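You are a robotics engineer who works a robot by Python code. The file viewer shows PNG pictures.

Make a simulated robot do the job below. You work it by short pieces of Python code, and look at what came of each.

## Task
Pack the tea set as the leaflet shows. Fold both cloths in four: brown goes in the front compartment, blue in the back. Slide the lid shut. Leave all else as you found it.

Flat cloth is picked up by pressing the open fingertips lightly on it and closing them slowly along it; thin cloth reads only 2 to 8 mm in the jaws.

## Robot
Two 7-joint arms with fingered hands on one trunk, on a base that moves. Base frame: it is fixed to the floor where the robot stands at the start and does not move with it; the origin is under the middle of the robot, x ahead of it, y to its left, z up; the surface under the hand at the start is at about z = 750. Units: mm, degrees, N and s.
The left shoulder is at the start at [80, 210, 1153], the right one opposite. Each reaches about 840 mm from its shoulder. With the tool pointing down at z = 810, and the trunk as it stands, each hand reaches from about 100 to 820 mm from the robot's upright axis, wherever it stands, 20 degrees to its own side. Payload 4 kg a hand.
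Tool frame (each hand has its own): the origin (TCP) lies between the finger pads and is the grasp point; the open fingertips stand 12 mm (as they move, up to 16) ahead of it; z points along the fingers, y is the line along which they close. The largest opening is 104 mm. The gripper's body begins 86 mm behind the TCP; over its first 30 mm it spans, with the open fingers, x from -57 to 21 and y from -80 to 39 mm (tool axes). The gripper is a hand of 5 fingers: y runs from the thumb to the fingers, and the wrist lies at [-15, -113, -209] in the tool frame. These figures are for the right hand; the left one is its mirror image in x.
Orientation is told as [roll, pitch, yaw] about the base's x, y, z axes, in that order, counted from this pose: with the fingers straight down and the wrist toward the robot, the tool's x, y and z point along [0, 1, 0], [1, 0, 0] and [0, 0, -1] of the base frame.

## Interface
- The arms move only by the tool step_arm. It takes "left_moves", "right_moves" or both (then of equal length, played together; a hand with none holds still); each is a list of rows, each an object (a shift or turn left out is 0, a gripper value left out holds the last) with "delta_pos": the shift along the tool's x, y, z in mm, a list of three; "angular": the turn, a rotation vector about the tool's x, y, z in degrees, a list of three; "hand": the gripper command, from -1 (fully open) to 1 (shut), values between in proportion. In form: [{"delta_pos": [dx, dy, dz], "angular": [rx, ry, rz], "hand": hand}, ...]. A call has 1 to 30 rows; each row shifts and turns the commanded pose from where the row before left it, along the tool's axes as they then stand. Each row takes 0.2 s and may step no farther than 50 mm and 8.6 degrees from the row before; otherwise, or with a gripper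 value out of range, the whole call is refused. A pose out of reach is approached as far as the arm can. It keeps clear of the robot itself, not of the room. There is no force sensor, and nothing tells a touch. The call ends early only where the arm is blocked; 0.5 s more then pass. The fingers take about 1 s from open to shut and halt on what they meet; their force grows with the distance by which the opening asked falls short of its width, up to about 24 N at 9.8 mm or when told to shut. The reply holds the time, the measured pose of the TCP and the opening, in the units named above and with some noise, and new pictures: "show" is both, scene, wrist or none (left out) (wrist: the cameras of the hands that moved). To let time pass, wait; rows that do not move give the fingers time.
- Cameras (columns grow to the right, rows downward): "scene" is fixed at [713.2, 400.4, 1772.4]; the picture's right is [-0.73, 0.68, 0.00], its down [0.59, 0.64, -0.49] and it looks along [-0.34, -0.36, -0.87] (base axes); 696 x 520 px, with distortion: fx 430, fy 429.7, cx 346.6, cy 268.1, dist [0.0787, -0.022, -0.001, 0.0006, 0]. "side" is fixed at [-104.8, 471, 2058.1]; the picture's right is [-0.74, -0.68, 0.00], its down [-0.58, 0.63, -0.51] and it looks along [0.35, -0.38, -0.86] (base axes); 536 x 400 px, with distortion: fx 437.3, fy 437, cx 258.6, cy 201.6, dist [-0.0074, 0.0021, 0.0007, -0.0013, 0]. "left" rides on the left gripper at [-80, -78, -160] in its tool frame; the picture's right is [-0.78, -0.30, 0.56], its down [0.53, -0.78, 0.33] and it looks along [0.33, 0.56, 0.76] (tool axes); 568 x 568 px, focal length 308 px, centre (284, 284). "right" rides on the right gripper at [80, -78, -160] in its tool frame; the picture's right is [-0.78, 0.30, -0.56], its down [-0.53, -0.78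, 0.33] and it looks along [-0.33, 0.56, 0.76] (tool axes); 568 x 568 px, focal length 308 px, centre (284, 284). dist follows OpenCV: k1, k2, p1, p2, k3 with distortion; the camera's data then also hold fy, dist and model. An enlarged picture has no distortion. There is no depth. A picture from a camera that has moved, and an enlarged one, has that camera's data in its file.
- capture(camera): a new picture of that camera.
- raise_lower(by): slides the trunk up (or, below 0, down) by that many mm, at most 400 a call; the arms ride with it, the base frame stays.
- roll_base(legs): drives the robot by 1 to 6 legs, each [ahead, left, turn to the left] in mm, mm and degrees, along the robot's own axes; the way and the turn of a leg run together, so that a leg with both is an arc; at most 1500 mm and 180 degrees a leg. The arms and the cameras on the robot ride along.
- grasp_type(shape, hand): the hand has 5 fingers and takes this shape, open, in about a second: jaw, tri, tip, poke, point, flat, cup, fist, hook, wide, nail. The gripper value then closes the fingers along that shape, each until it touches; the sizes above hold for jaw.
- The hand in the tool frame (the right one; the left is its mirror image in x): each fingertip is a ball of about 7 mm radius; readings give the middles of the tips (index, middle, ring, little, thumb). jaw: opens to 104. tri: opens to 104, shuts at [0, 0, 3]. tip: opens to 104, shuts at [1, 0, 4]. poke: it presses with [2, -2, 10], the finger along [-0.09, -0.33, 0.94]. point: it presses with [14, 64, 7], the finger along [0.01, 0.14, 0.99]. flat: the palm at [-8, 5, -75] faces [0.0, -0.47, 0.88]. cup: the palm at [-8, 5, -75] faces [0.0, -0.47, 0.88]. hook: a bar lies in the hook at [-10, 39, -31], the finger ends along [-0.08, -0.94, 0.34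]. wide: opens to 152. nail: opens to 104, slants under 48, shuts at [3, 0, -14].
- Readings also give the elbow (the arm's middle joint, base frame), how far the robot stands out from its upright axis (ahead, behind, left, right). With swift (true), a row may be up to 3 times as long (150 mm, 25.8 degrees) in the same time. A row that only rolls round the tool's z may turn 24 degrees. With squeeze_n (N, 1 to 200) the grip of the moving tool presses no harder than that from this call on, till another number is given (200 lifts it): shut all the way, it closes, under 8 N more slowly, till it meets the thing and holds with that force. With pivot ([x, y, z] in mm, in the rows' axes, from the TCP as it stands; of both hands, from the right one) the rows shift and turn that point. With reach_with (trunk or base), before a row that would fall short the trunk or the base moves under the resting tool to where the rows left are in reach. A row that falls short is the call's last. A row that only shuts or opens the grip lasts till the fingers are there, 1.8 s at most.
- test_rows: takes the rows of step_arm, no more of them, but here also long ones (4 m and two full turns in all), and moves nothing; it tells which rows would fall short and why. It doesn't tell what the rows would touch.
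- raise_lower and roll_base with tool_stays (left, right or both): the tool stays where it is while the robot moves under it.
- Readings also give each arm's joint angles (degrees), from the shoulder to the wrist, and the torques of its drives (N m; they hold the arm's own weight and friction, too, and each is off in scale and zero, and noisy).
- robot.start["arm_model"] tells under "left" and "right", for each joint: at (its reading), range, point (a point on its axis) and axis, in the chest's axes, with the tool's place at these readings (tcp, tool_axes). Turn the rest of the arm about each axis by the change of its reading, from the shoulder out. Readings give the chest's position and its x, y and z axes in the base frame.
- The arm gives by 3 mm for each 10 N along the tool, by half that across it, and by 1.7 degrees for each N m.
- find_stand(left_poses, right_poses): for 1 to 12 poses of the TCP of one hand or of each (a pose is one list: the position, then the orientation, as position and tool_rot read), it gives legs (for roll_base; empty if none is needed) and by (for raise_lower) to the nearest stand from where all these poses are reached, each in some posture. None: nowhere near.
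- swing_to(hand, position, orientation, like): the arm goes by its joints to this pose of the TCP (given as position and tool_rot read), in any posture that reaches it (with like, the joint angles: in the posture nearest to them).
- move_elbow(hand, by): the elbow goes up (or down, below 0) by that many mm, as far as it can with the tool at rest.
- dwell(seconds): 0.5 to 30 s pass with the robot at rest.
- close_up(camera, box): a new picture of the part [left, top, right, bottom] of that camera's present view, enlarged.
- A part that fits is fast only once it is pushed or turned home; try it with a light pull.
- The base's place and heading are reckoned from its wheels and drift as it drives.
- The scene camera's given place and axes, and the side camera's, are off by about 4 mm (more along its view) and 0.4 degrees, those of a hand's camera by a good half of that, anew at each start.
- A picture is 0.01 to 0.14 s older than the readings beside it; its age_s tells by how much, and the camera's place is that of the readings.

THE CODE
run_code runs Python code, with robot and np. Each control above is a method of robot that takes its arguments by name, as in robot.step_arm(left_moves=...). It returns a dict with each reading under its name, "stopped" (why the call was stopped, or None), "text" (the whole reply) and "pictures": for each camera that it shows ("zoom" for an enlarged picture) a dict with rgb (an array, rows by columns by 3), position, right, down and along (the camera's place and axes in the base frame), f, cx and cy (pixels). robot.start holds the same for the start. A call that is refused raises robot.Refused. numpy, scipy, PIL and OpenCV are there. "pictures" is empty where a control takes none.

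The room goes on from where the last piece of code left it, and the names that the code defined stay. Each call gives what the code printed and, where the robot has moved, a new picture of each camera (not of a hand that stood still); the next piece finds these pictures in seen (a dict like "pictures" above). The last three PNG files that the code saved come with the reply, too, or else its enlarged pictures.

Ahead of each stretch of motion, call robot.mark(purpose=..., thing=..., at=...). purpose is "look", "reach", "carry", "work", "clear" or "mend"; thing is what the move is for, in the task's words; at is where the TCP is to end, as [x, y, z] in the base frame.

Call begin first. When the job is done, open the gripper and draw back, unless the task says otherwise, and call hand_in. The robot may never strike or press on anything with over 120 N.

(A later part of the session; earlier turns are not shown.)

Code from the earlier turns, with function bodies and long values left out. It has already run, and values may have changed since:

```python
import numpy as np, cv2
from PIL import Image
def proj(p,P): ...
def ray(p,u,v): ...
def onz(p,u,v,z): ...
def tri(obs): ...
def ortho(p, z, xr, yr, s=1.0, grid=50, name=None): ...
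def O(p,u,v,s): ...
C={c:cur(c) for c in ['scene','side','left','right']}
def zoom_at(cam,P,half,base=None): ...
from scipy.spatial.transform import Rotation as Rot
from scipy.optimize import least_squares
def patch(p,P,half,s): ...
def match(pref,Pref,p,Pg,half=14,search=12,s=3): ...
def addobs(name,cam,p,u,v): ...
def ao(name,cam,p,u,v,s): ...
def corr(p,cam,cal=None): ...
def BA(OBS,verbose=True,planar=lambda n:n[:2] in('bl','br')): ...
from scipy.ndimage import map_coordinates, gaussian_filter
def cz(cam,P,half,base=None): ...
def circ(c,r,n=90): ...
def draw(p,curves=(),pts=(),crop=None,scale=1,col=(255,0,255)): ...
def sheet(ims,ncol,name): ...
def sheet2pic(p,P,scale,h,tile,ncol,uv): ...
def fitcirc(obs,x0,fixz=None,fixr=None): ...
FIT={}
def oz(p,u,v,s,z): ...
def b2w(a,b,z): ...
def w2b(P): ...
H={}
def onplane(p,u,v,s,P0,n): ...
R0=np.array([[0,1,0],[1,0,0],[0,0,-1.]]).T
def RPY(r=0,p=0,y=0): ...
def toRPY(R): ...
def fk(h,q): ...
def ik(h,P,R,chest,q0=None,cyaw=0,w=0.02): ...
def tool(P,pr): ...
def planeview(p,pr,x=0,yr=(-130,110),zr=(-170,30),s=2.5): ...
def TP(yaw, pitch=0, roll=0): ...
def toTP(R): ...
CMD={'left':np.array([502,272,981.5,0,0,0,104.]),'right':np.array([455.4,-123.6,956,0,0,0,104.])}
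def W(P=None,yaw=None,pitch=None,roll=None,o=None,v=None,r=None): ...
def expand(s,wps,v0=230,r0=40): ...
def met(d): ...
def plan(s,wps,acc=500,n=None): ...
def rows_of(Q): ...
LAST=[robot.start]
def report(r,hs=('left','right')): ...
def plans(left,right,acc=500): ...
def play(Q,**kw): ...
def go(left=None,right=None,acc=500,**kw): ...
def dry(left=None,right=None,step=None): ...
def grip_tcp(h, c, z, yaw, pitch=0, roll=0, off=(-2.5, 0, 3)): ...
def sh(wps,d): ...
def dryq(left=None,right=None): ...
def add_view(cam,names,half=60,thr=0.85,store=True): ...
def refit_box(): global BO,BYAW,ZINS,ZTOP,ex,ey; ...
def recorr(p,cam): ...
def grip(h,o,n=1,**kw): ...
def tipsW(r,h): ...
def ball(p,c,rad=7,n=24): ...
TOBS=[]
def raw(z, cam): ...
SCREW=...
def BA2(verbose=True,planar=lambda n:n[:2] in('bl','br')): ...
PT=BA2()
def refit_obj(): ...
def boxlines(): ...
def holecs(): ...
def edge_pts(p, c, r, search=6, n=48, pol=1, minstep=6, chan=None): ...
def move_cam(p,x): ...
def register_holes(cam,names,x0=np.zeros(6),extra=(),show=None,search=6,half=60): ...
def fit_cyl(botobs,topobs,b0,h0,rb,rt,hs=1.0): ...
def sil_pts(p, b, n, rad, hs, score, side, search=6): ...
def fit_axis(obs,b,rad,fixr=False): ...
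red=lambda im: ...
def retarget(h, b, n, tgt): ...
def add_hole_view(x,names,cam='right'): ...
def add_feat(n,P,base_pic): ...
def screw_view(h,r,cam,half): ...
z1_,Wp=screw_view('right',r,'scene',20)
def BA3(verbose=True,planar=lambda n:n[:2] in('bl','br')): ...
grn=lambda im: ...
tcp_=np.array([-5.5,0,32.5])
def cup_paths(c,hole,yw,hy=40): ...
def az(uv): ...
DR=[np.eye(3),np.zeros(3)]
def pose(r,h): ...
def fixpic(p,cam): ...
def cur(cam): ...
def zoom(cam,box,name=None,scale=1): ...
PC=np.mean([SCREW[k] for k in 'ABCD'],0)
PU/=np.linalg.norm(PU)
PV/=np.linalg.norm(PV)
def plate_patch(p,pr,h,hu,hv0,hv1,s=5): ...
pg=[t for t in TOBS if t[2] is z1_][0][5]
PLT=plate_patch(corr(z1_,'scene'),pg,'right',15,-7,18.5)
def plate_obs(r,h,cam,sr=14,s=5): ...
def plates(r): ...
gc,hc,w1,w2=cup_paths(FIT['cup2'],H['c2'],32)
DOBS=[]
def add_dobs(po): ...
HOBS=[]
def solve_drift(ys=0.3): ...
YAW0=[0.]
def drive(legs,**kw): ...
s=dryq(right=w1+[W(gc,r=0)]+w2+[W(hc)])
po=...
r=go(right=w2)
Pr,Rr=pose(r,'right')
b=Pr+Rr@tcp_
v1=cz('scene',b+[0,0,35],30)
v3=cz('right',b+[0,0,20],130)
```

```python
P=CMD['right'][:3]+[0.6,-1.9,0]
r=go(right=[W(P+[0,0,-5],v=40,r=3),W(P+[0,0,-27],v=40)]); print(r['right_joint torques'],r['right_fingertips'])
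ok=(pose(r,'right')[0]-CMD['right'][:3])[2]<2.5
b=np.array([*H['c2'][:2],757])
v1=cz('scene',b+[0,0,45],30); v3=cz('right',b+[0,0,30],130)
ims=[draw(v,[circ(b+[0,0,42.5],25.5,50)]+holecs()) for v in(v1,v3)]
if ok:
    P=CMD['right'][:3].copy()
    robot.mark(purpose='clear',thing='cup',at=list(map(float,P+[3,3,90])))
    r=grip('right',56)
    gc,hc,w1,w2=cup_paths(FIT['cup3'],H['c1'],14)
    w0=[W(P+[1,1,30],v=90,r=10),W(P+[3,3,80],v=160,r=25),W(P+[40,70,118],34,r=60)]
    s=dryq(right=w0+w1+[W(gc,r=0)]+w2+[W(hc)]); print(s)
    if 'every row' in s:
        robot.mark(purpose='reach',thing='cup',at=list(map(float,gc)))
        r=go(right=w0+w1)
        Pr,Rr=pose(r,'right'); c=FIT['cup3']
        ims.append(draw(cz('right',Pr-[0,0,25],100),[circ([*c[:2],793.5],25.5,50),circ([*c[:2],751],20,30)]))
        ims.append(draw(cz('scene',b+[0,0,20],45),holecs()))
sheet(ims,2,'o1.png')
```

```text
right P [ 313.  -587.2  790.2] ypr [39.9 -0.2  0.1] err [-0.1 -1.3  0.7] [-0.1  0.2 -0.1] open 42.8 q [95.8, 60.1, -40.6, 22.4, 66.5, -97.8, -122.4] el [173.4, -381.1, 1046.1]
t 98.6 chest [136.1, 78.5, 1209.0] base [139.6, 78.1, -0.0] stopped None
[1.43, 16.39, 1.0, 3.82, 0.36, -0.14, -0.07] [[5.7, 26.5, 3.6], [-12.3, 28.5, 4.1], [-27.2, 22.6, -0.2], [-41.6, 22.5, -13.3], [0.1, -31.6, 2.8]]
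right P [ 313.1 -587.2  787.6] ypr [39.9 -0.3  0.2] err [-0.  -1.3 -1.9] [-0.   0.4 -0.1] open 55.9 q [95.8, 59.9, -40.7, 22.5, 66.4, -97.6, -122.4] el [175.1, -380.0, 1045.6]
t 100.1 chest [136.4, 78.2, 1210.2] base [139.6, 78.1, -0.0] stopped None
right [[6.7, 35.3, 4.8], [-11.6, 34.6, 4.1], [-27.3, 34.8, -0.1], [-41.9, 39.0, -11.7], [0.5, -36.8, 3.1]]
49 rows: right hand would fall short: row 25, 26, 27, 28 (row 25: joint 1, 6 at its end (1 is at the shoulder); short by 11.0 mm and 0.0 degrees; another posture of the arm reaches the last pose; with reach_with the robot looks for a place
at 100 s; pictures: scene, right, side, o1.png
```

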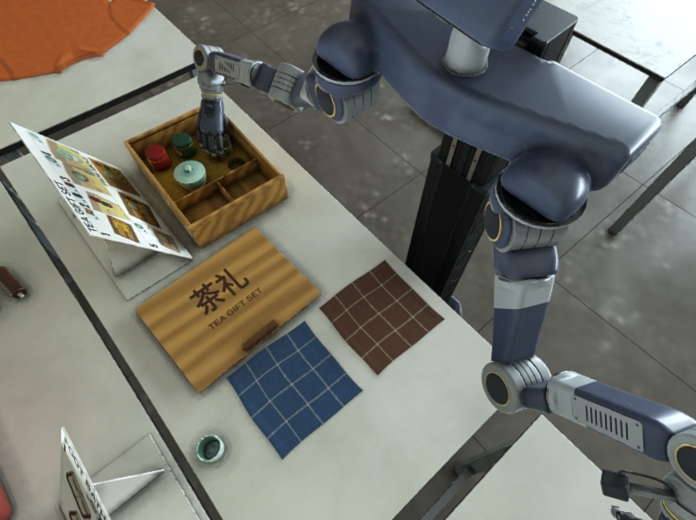

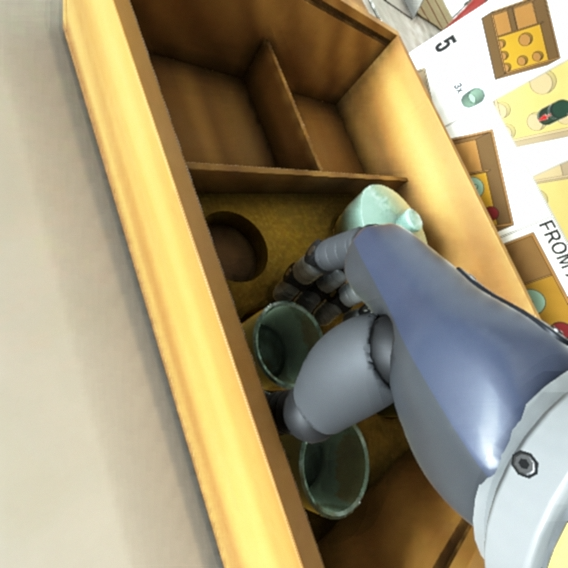

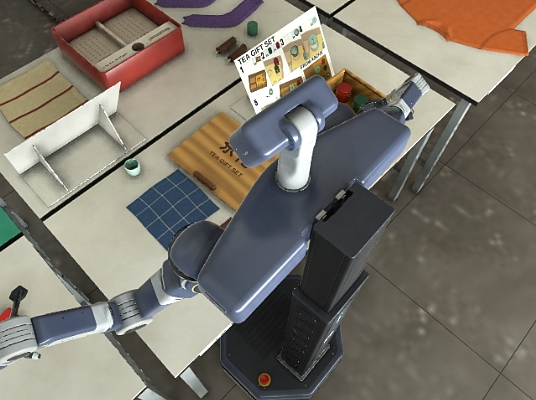

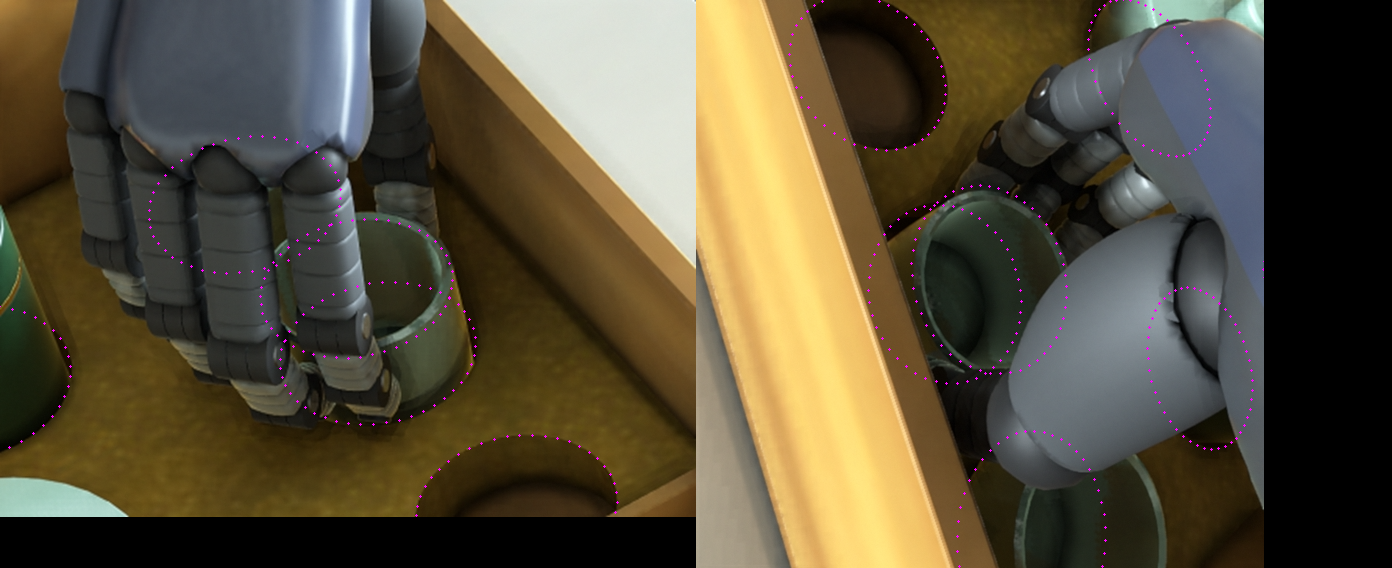

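```python
def mk(hy,y1,y2):
    hc=np.array([*H['c1'][:2],757])-TP(hy,0)@tcp_
    return hc,[W(gc+[-5,-5,60],v=160,r=30),W([500,-230,905],12,r=120),W([385,-440,900],y1,r=50),W(hc+[6,4,68],y2,r=20),W(hc+[0,0,45],hy,v=130,r=8),W(hc+[0,0,27],v=100)]
for a in((40,20,34),(38,15,30),(35,15,30)):
    hc,w2=mk(*a); print(a,dryq(right=w0+w1+[W(gc,r=0)]+w2+[W(hc)]))
```

```text
(40, 20, 34) 48 rows: every row is in reach
(38, 15, 30) 49 rows: every row is in reach
(35, 15, 30) 48 rows: every row is in reach
at 100 s; pictures: scene, side
```

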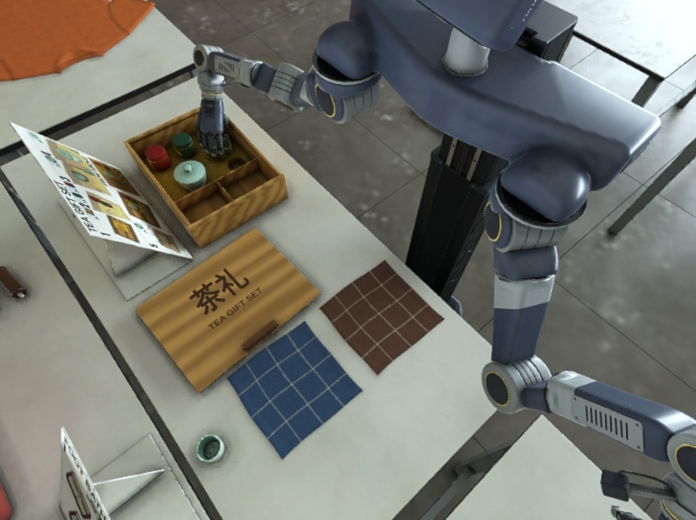

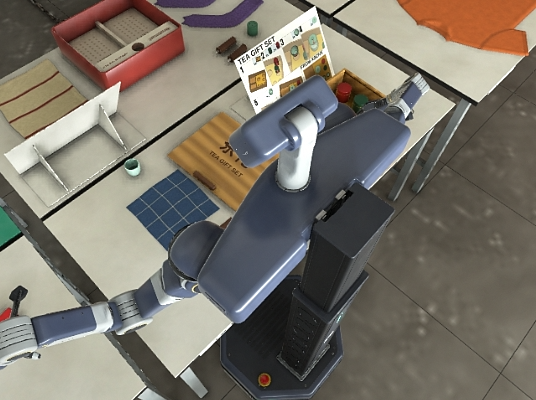

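```python
hc=np.array([*H['c1'][:2],759])-TP(-4.5,-6)@tcp_; print(hc)
w2=[W(gc+[-8,-5,60],v=160,r=30),W([500,-230,905],3,r=120),W([372,-450,900],-4.5,-3,r=50),W(hc+[4,2,70],pitch=-6,r=20),W(hc+[0,0,45],v=130,r=8),W(hc+[0,0,25],v=100)]
w0=[W(P+[1,1,30],v=90,r=10),W(P+[3,3,80],v=160,r=25),W(P+[40,70,118],34,r=60)]
s=dryq(right=w0+w1+[W(gc,r=0)]+w2+[W(hc)]); print(s)
if 'every row' in s:
    robot.mark(purpose='reach',thing='cup',at=list(map(float,gc)))
    r=go(right=w0+w1)
    Pr,Rr=pose(r,'right'); c=FIT['cup3']
    sheet([draw(cz('right',Pr-[0,0,25],100),[circ([*c[:2],793.5],25.5,50),circ([*c[:2],751],20,30)]),draw(cz('scene',b+[0,0,20],45),holecs())],2,'o1.png')
```

```text
[ 325.5 -511.   791.3]
48 rows: every row is in reach
right P [838.8 117.3 814. ] ypr [14.3 -0.1  0. ] err [ 1.9  0.2 -0. ] [-0.   0.1  0.3] open 75.2 q [-13.1, 63.5, -45.8, 22.7, 27.9, -44.8, 21.3] el [472.6, -85.5, 1058.8]
t 106.3 chest [137.6, 80.4, 1206.7] base [139.6, 78.1, -0.0] stopped None
at 106 s; pictures: scene, right, side, o1.png
```

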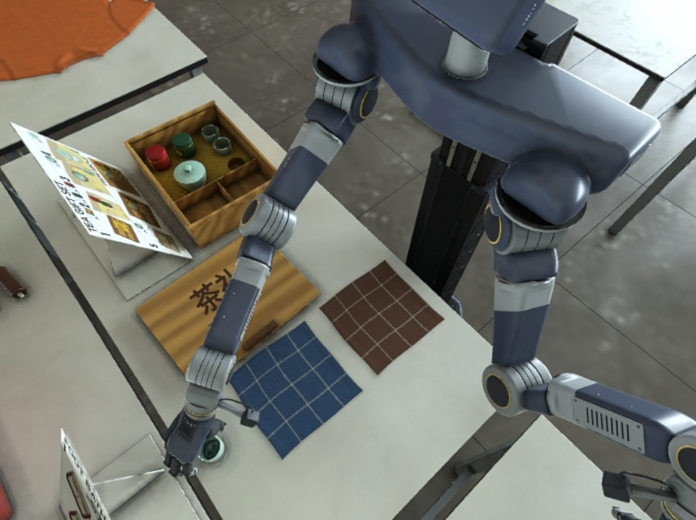

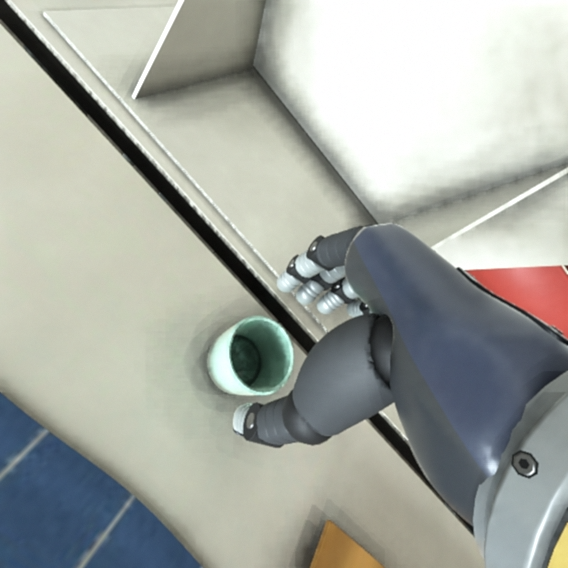

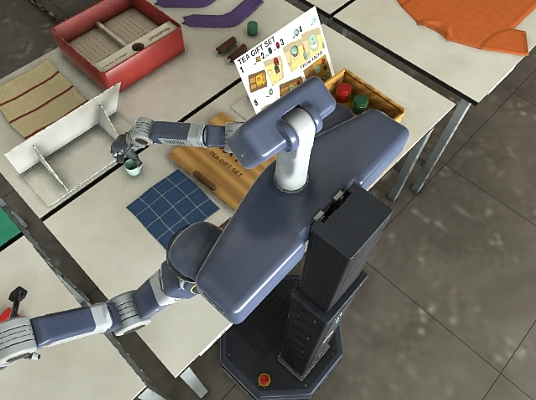

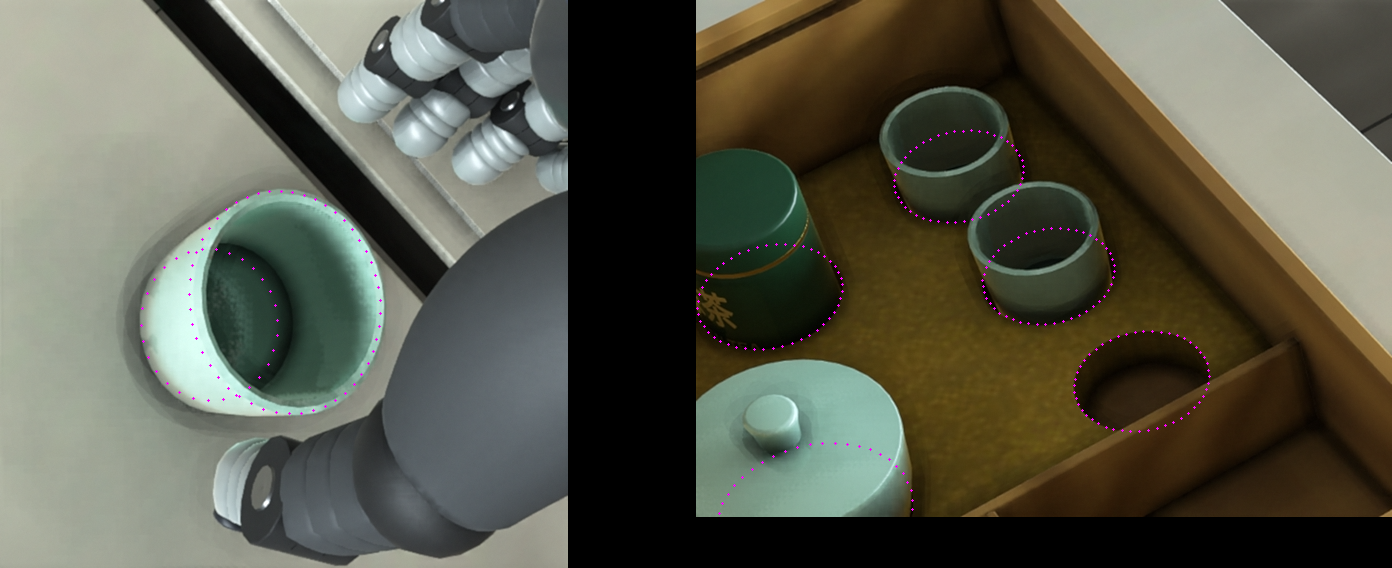

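```python
print('neighbour stand gusset foot',onz(corr(cur('right'),'right'),135,97,753))
r=go(right=[W(gc+[-0.8,0,0.5],o=68,v=100)])
r=grip('right',40,squeeze_n=10)
tcp3=np.array([-4.8,-1,pose(r,'right')[0][2]-751]); hc=np.array([*H['c1'][:2],759])-TP(-4.5,-6)@tcp3; print(tcp3,hc)
w2=[W(gc+[-8,-5,60],v=160,r=30),W([500,-230,905],3,r=120),W([372,-450,900],-4.5,-3,r=50),W(hc+[4,2,70],pitch=-6,r=20),W(hc+[0,0,45],v=130,r=8),W(hc+[0,0,25],v=100)]
robot.mark(purpose='carry',thing='cup',at=list(map(float,hc)))
r=go(right=w2); print(r['right_fingertips'],r['right_joint torques'])
Pr,Rr=pose(r,'right'); b=Pr+Rr@tcp3; print(b,H['c1'])
def circ3(c,R,rad,n=50):
    t=np.linspace(0,2*np.pi,n,endpoint=False)[:,None]; return c+rad*(np.cos(t)*R[:,0]+np.sin(t)*R[:,1])
v1=cz('scene',b+[0,0,35],30); v3=cz('right',b+[0,0,20],130)
sheet([draw(v,[circ3(b-42.5*Rr[:,2],Rr,25.5),circ3(b,Rr,20,30)]+holecs()+boxlines()) for v in(v1,v3)],2,'o1.png')
```

```text
neighbour stand gusset foot [950.3 324.7 753. ]
right P [837.2 116.  784.6] ypr [14.3 -0.1  0. ] err [ 1.1 -1.1  0.1] [-0.   0.1  0.3] open 67.2 q [-15.6, 63.2, -44.9, 15.9, 28.6, -39.1, 19.6] el [468.5, -74.8, 1059.8]
t 107.3 chest [137.6, 80.6, 1206.7] base [139.6, 78.1, -0.0] stopped None
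right P [837.1 115.8 784.3] ypr [14.2 -0.2  0. ] err [ 1.  -1.3 -0.2] [-0.   0.2  0.2] open 43.7 q [-15.6, 63.2, -44.9, 16.0, 28.6, -39.1, 19.7] el [469.4, -76.3, 1061.2]
t 108.5 chest [137.6, 80.5, 1206.7] base [139.6, 78.1, -0.0] stopped None
right [[5.6, 29.6, 5.2], [-10.9, 29.8, 3.9], [-26.6, 23.7, -0.6], [-41.8, 25.8, -13.1], [-0.1, -29.1, 3.0]]
[-4.8 -1.  33.3] [ 326.5 -511.8  792. ]
right P [ 329.1 -512.6  817. ] ypr [-4.4 -5.9  0.3] err [ 2.6 -0.8 -0. ] [ 0.3 -0.1  0.1] open 43.1 q [92.5, 25.7, -7.3, 81.7, 34.6, -100.2, -73.0] el [208.2, -241.8, 929.2]
t 114.3 chest [135.9, 79.0, 1208.1] base [139.6, 78.1, -0.0] stopped None
[[5.6, 29.6, 5.2], [-10.9, 29.8, 3.9], [-26.9, 23.2, -0.1], [-41.8, 25.8, -13.1], [-0.3, -29.8, 3.2]] [0.66, 11.59, 0.48, 4.97, 0.84, 0.16, 0.05]
[ 324.3 -516.8  784. ] [ 321.6 -516.2  775.8   26.6]
at 114 s; pictures: scene, right, side, o1.png
```

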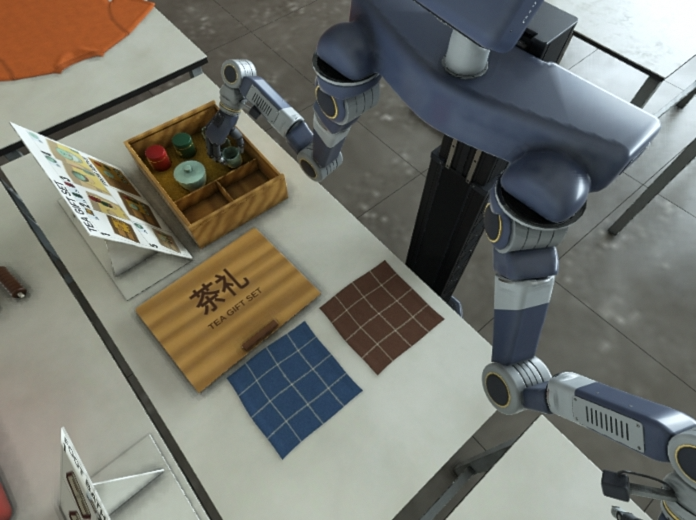

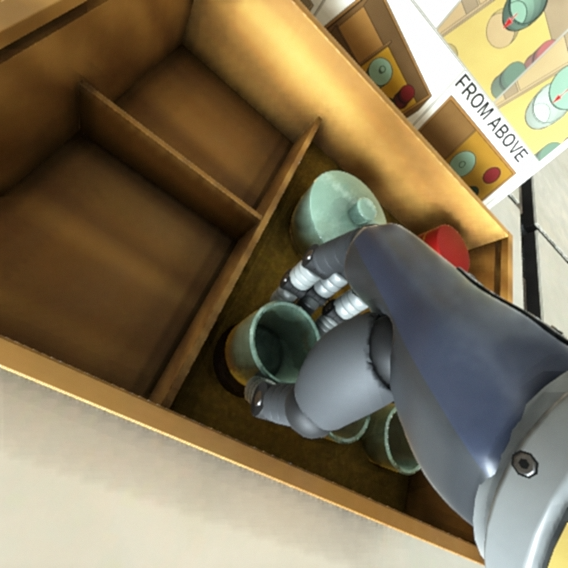

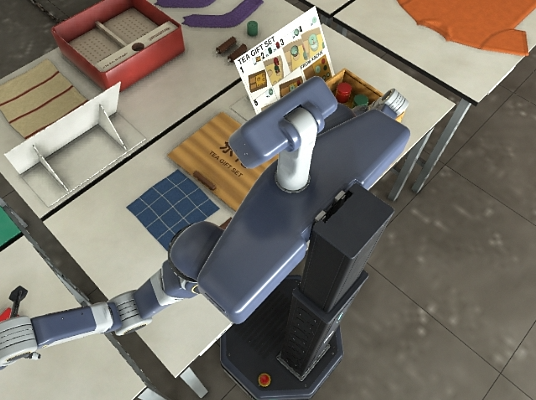

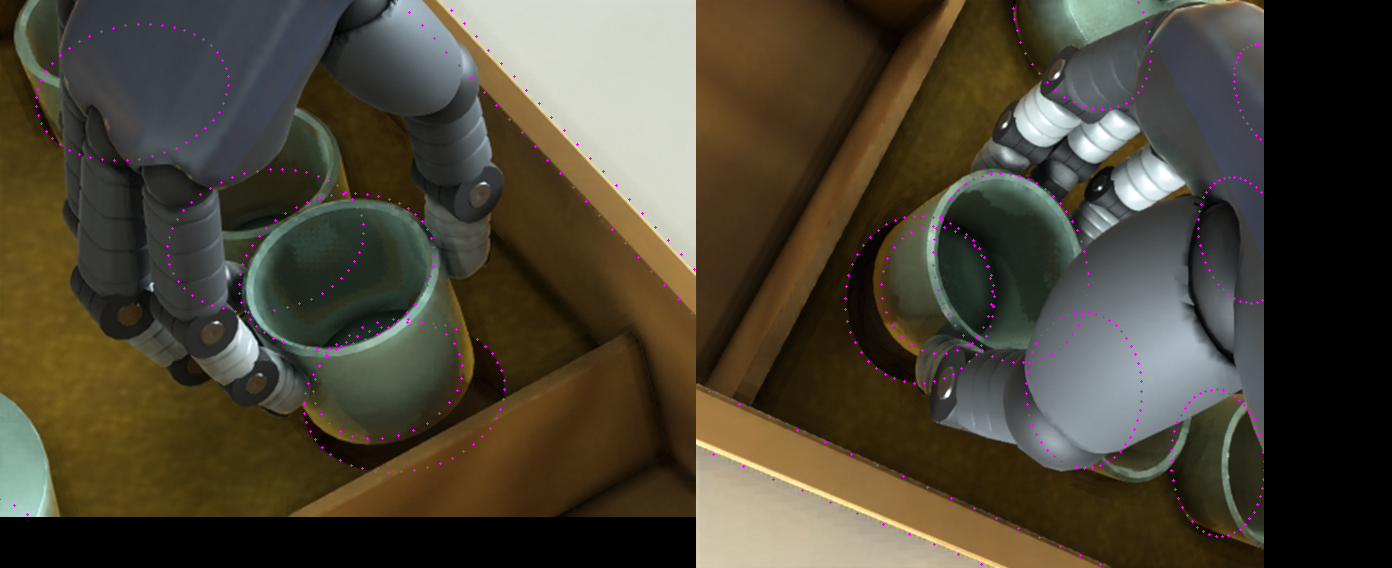

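```python
P=CMD['right'][:3]+[-4.6,-0.4,0]
r=go(right=[W(P+[0,0,-5],pitch=-5,v=40,r=3),W(P+[0,0,-25],v=40)]); print(r['right_joint torques'],r['right_fingertips'])
ok=(pose(r,'right')[0]-CMD['right'][:3])[2]<2.5
if ok:
    P=CMD['right'][:3].copy()
    robot.mark(purpose='clear',thing='cup',at=list(map(float,P+[30,40,115])))
    r=grip('right',56)
    r=go(right=[W(P+[3,0,30],v=90,r=10),W(P+[8,4,80],v=160,r=25),W(P+[40,60,118],pitch=0)])
b=np.array([*H['c2'][:2],757])
sheet([draw(cz('scene',b+[30,0,20],55),holecs()),draw(corr(cur('right'),'right'),holecs()+boxlines())],2,'o1.png')
```

```text
right P [ 322.4 -514.4  792.4] ypr [-4.4 -4.9  0.1] err [ 0.5 -2.2  0.4] [ 0.1 -0.1  0.1] open 42.6 q [93.4, 24.0, -6.6, 78.8, 34.9, -96.7, -76.9] el [206.0, -235.3, 923.6]
t 115.6 chest [135.9, 79.1, 1208.1] base [139.6, 78.1, -0.0] stopped None
[0.98, 10.26, 0.55, 5.05, 0.72, 0.05, -0.01] [[6.4, 28.0, 3.8], [-10.9, 29.8, 3.9], [-26.9, 23.2, -0.1], [-41.8, 25.8, -13.1], [-0.3, -29.8, 3.2]]
right P [ 322.7 -514.3  792. ] ypr [-4.4 -4.9  0.1] err [ 0.8 -2.1 -0. ] [ 0.1 -0.1  0.1] open 55.3 q [93.3, 24.0, -6.6, 78.7, 34.9, -96.7, -76.9] el [206.0, -235.3, 923.6]
t 116.9 chest [135.9, 79.0, 1208.1] base [139.6, 78.1, -0.0] stopped None
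right [[5.0, 35.8, 4.7], [-11.6, 34.7, 4.1], [-27.5, 36.8, -0.2], [-42.6, 36.6, -12.0], [-0.6, -35.8, 3.4]]
right P [ 363.2 -454.   910. ] ypr [-4.5 -0.   0.2] err [ 1.3 -1.8 -0. ] [ 0.2 -0.   0. ] open 55.4 q [87.8, 23.8, -3.8, 102.7, 41.8, -112.5, -58.3] el [218.3, -234.7, 924.3]
t 118.8 chest [135.9, 79.1, 1208.1] base [139.6, 78.1, -0.0] stopped None
at 119 s; pictures: scene, right, side, o1.png
```

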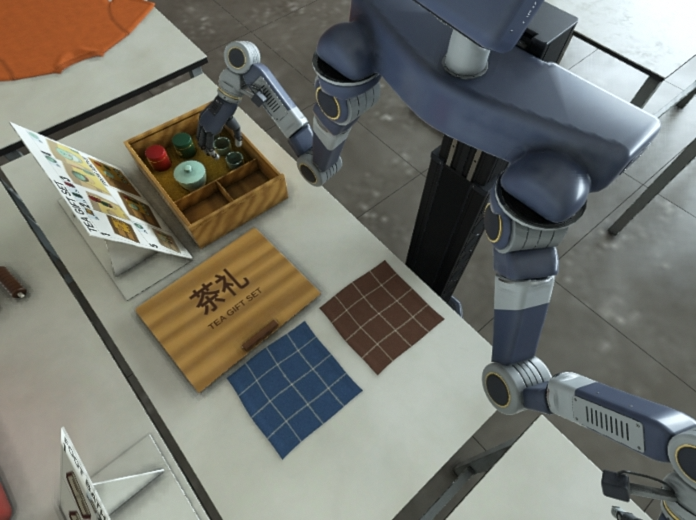

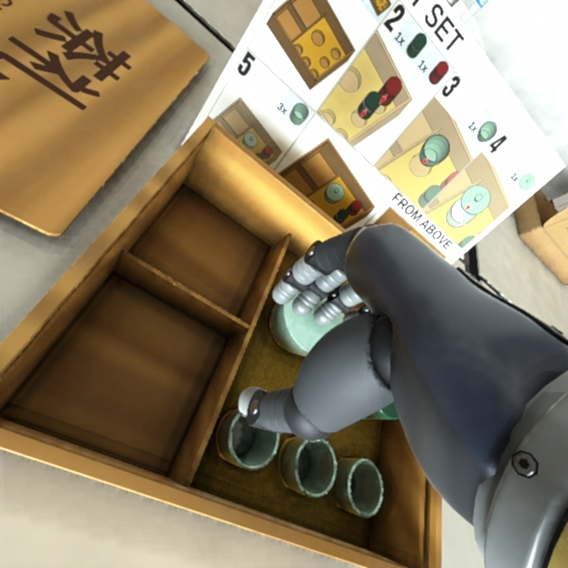

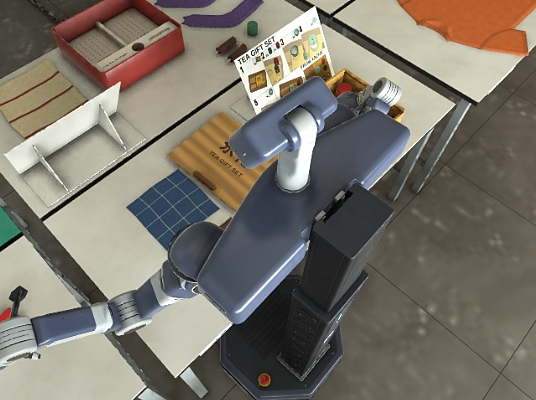

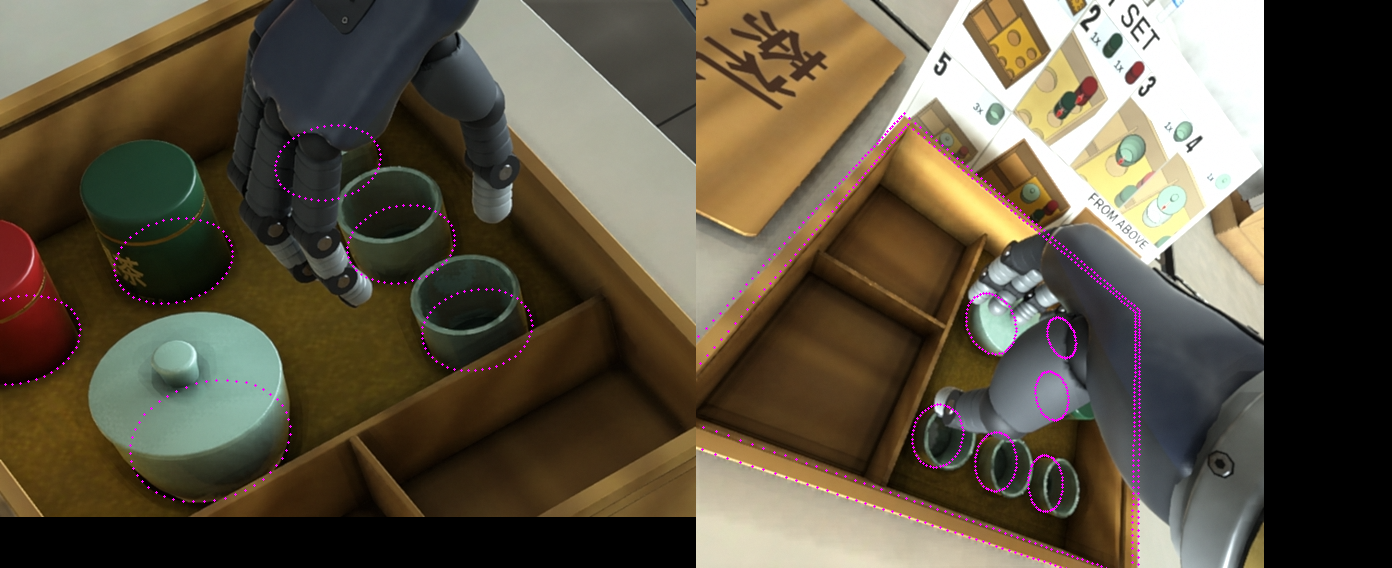

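```python
sc0=corr(C['scene'],'scene')
def cloth_mask(im,col):
    f=im.astype(np.float32); R_,G_,B_=f[...,0],f[...,1],f[...,2]
    m=((R_-G_)>0.18*R_+2)&(R_<140)&((G_-B_)<0.28*G_+3) if col=='brown' else ((B_-R_)>0.25*B_+3)
    m=cv2.morphologyEx(m.astype(np.uint8),cv2.MORPH_CLOSE,np.ones((9,9),np.uint8)); m=cv2.morphologyEx(m,cv2.MORPH_OPEN,np.ones((3,3),np.uint8))
    n,l,stt,_=cv2.connectedComponentsWithStats(m)
    return (l==1+stt[1:,4].argmax()).astype(np.uint8) if n>1 else m
def cloth_view(col,cen,z=752.5,half=150,s=2.4,cam='scene',zh=None):
    p=cz(cam,[cen[0],cen[1],z],zh or half*0.68)
    xr=(cen[0]-half,cen[0]+half); yr=(cen[1]-half,cen[1]+half)
    m=cloth_mask(ortho(p,z,xr,yr,s,grid=0),col); im=ortho(p,z,xr,yr,s,grid=50)
    I,J=np.nonzero(m); X=xr[1]-I/s; Y=yr[1]-J/s
    cs={k:np.array([X[i],Y[i]]) for k,i in dict(FL=(X+Y).argmax(),FR=(X-Y).argmax(),NL=(-X+Y).argmax(),NR=(-X-Y).argmax()).items()}
    print(col,{k:np.round(v).tolist() for k,v in cs.items()},'area',int(m.sum()/s/s))
    return im,cs
i1,BR=cloth_view('brown',(342,132)); i2,BLU=cloth_view('blue',(618,120))
sheet([i1,i2],2,'o1.png')
```

```text
brown {'FL': [404.0, 182.0], 'FR': [398.0, 69.0], 'NL': [349.0, 187.0], 'NR': [343.0, 71.0]} area 6211
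blue {'FL': [740.0, 223.0], 'FR': [727.0, 1.0], 'NL': [511.0, 242.0], 'NR': [499.0, 15.0]} area 51700
at 119 s; pictures: o1.png
```

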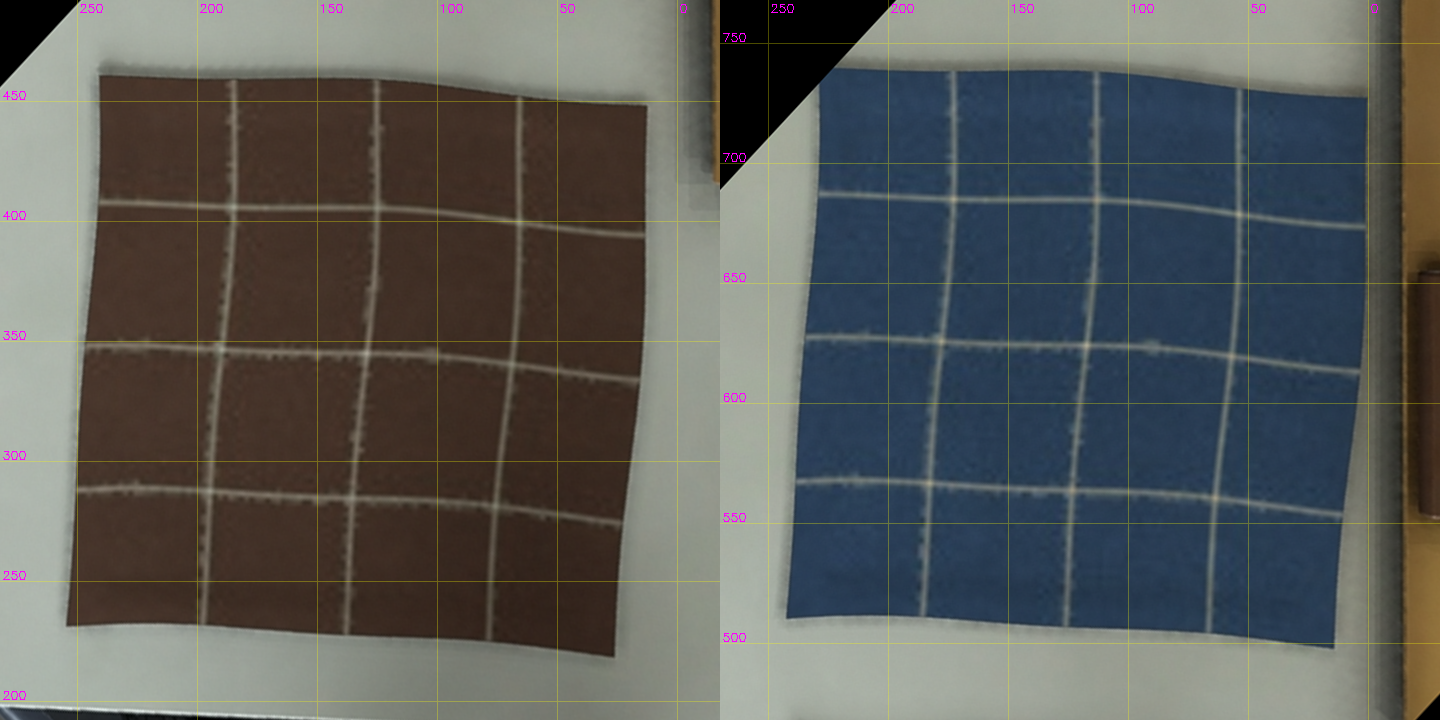

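```python
CY=-3.3
cx_=np.array([np.cos(np.radians(CY)),np.sin(np.radians(CY)),0]); cy_=np.array([-cx_[1],cx_[0],0]); ez=np.array([0,0,1.])
def ori(toe,tilt,base=CY):
    # toe-in about the vertical, then the fingers tilted by tilt toward the base direction
    R=Rot.from_euler('z',base,degrees=True).as_matrix()@Rot.from_euler('y',-tilt,degrees=True).as_matrix()@Rot.from_euler('z',toe,degrees=True).as_matrix()@R0
    return toTP(R)
BRC=np.array([339.8,133.7,0]); BLC=np.array([619,121.5,0])
def fold1(cen,sgn,half=93,toe=17,shift=0,tilt=18):
    out={}
    for h,s in(('left',1),('right',-1)):
        p=cen+cy_*(s*half+shift); t=-s*toe
        out[h]=dict(pre=[W(p+ez*835,*ori(t,2),o=44,r=30),W(p+ez*772,v=140)],down=[W(p+ez*761)],
            lift=[W(p+ez*800,v=80),W(p-sgn*15*cx_+ez*895,v=110)],
            lay=[W(p+sgn*45*cx_+ez*852,*ori(t,-sgn*tilt*0.4),v=90,r=30),W(p+sgn*128*cx_+ez*772,*ori(t,-sgn*tilt),v=90)])
    return out
F1=fold1(BRC,1); F2=fold1(BLC,-1,half=88,toe=20,shift=10)
def allw(F,h): return [dict(w,r=0) if k!='pre' else w for k in('pre','down','lift','lay') for w in F[h][k]]
base_now=np.array([138.,80,0])
for bx,by,dz in((-10,125,0),(-40,125,0),(-70,125,0),(0,100,40)):
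    d=np.array([bx,by,dz])-base_now
    print(bx,by,dz,'brown',dryq(left=sh([W([380,420,930],-5)]+allw(F1,'left'),d),right=sh([W([380,-200,910],5)]+allw(F1,'right'),d)))
    print(bx,by,dz,'blue',dryq(left=sh([W([500,420,930],-5)]+allw(F2,'left'),d),right=sh([W([500,-200,910],5)]+allw(F2,'right'),d)))
```

```text
-10 125 0 brown 34 rows: every row is in reach
-10 125 0 blue 36 rows: every row is in reach
-40 125 0 brown 34 rows: every row is in reach
-40 125 0 blue 36 rows: every row is in reach
-70 125 0 brown 34 rows: every row is in reach
-70 125 0 blue 37 rows: every row is in reach
0 100 40 brown 34 rows: every row is in reach
0 100 40 blue 36 rows: every row is in reach
at 119 s; pictures: scene, side
```

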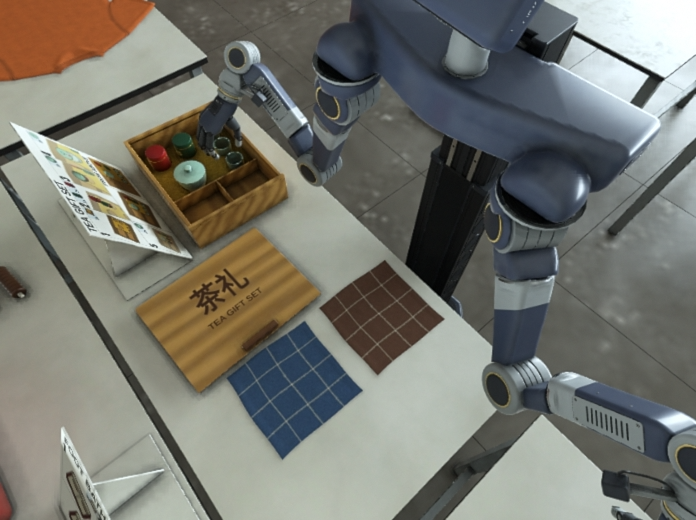

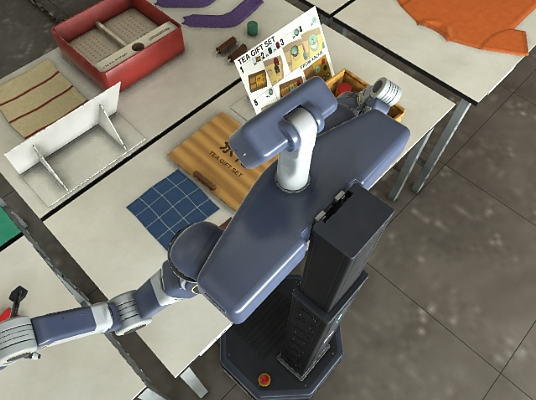

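```python
robot.mark(purpose='reach',thing='brown cloth',at=[335,41,762])
r=drive([[-150,30,0]])
po=plates(r); add_dobs(po); solve_drift()
wl=[W([345,400,915],-8,o=60,r=100)]+F1['left']['pre']; wr=[W([335,-150,900],5,r=100)]+F1['right']['pre']
wl[-1]=dict(wl[-1],P=wl[-1]['P']+ez*10); wr[-1]=dict(wr[-1],P=wr[-1]['P']+ez*10)
s=dryq(left=wl+allw(F1,'left')[2:],right=wr+allw(F1,'right')[2:]); print(s)
if 'every row' in s:
    r=go(left=wl,right=wr); po=plates(r); add_dobs(po); solve_drift()
    for h in CMD: print(h,r[h+'_fingertips'],r[h+'_joint torques'])
    Image.fromarray(np.hstack([draw(corr(cur(h),h),pts=[PT[n] for n in PT if n[:2] in('br','bl')]) for h in('left','right')])).save('o1.png')
```

```text
left P [ 303.   738.8 1023.3] ypr [47.8 -0.  -0.1] err [1.3 0.5 2.7] [-0.1 -0.1  0.2] open 104.2 q [54.7, 47.5, 17.8, 95.6, 0.7, -107.0, -22.5] el [193.6, 483.1, 990.1]
right P [ 212.9 -423.9  911.9] ypr [-4.8 -0.   0.3] err [ 1.3 -1.8 -0. ] [ 0.3 -0.   0.1] open 55.4 q [87.9, 23.9, -3.8, 102.6, 41.8, -112.5, -58.4] el [70.6, -203.5, 926.7]
t 120.6 chest [-11.3, 109.5, 1208.8] base [-12.7, 110.7, -0.4] stopped None
right scene plate off 2.0 -1.0 score 0.84
right side plate off 2.8 -2.4 score 0.77
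drift [1.8, 2.94, 0.01] res [0.2, 0.0, -0.0, -0.2, 0.1, 0.1, 0.0]
34 rows: every row is in reach
left P [349.6 226.3 784.3] ypr [-20.2   1.9   0.3] err [ 4.4 -0.2  2.3] [-0.3  0.1  0.1] open 44.3 q [7.3, -20.7, -14.8, 116.8, 4.6, -58.9, -16.3] el [-55.4, 307.8, 933.3]
right P [334.3  40.2 783.2] ypr [13.9  2.  -0.6] err [-0.1 -0.6  1.2] [ 0.  -0.1  0.2] open 43.4 q [30.7, -30.0, -41.9, 116.2, -13.7, -54.1, -10.0] el [-81.5, -29.3, 955.4]
t 125.3 chest [-11.5, 109.2, 1208.0] base [-12.7, 110.7, -0.4] stopped None
left scene plate off 0.0 -0.6 score 0.97
left side plate off 0.2 -2.0 score 0.84
right scene plate off -1.0 -1.2 score 0.95
right side plate off -1.0 -0.8 score 0.87
drift [1.13, 2.26, 0.07] res [-0.1, -0.3, 0.4, -0.5, -0.2, -0.6, 0.1, -0.8, 0.7, 1.4, -0.6, 1.2, 0.0, 0.1, 0.2]
left [[-6.3, 29.1, 3.9], [10.4, 29.3, 4.1], [26.5, 29.6, -0.2], [41.5, 31.5, -12.4], [-0.3, -28.9, 3.9]] [-0.12, 1.31, -1.05, 6.76, 0.18, 0.83, 0.11]
right [[6.3, 28.4, 4.0], [-10.7, 29.4, 4.0], [-27.0, 30.0, 0.7], [-43.5, 30.7, -12.4], [-0.4, -30.1, 2.8]] [1.22, -1.7, -1.56, 5.35, 0.09, 0.7, 0.09]
at 125 s; pictures: scene, right, left, side, o1.png
```

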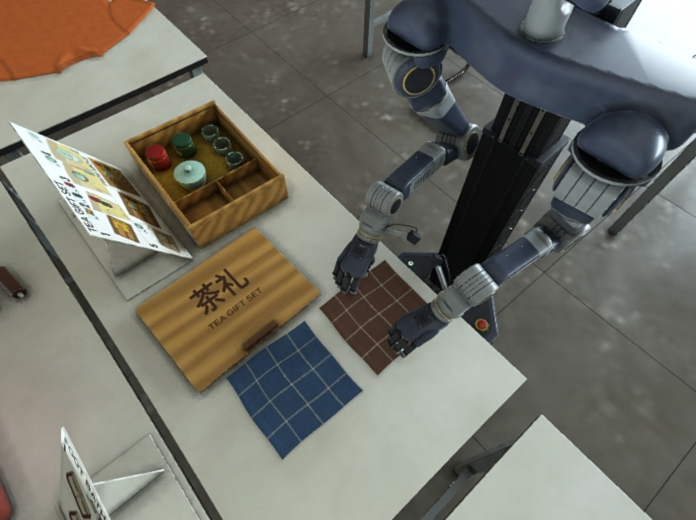

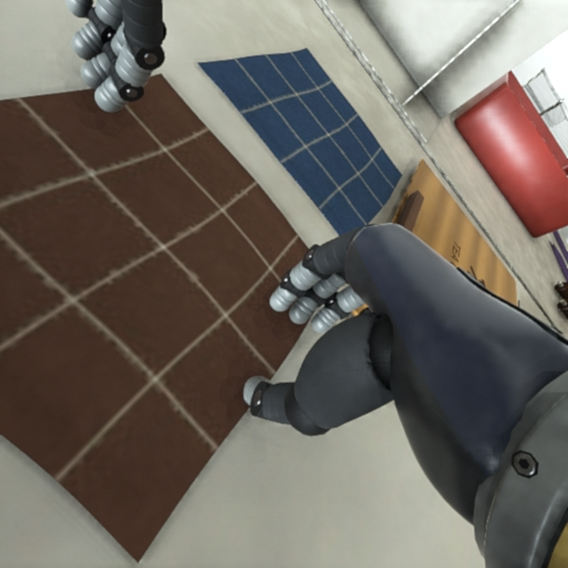

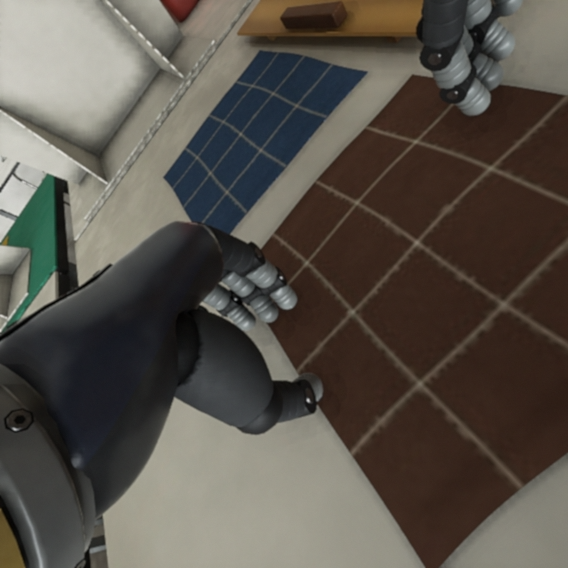

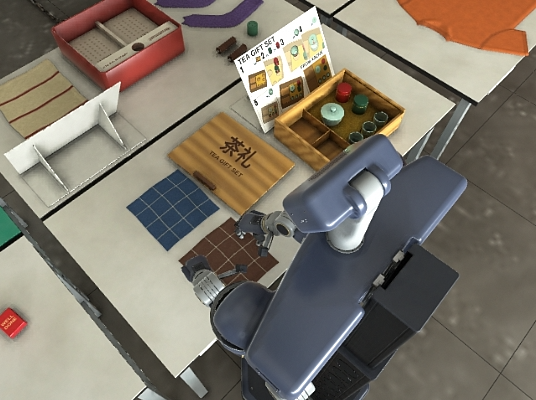

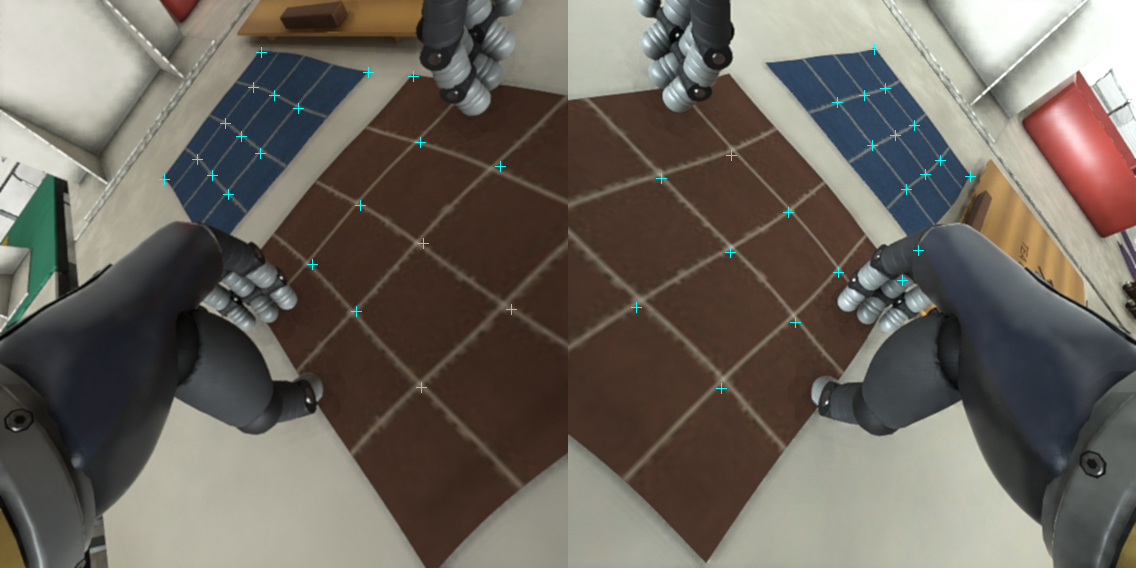

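```python
zu=zoom('left',[230,0,430,200]); Image.fromarray(cv2.resize(zu['rgb'][:200],None,fx=2.5,fy=2.5,interpolation=cv2.INTER_CUBIC)).save('g1.png')
CMD['left'][:3]+=[3.5,0,2.3]; CMD['right'][:3]+=[0,0,0.8]
tq={h:np.array(r[h+'_joint torques']) for h in CMD}
robot.mark(purpose='work',thing='fold the brown cloth',at=[335,41,761])
r=go(left=[dict(F1['left']['down'][0],v=45)],right=[dict(F1['right']['down'][0],v=45)])
for h in CMD: print(h,r[h+'_fingertips'],np.array(r[h+'_joint torques'])-tq[h],np.round(tipsW(r,h)[:,2]-7,1))
def handzooms(name='o1.png',half=90,hs=('left','right'),extra=()):
    sheet([cz(h,pose(LAST[0],h)[0],half)['rgb'] for h in hs]+list(extra),2,name)
handzooms()
```

```text
left P [346.3 226.9 763. ] ypr [-20.1   1.9   0.4] err [1.1 0.4 2. ] [-0.2  0.1  0.1] open 44.3 q [7.1, -22.0, -14.1, 113.6, 5.1, -54.5, -17.4] el [-63.4, 306.4, 939.6]
right P [335.7  40.4 763.5] ypr [14.1  2.  -0.6] err [ 1.3 -0.4  2.5] [ 0.  -0.1  0.3] open 44.1 q [30.3, -29.8, -40.4, 112.5, -12.9, -50.4, -10.1] el [-78.5, -29.7, 954.4]
t 126.4 chest [-12.3, 110.5, 1207.1] base [-12.7, 110.7, -0.4] stopped None
left [[-6.3, 29.1, 3.9], [10.4, 29.3, 4.1], [26.5, 29.6, -0.2], [41.5, 31.5, -12.4], [-0.3, -28.9, 3.9]] [-0.1 -1.4  0.1 -1.  -0.2 -0.5  0. ] [753.  752.9 757.4 769.7 751.1]
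right [[6.3, 28.4, 4.0], [-10.7, 29.4, 4.0], [-27.0, 30.0, 0.7], [-43.5, 30.7, -12.4], [-0.7, -30.0, 3.1]] [-0.1 -0.7  0.4 -1.2 -0.1 -0.4 -0. ] [753.4 753.6 757.1 770.4 752.4]
at 126 s; pictures: scene, right, left, side, g1.png, o1.png
```

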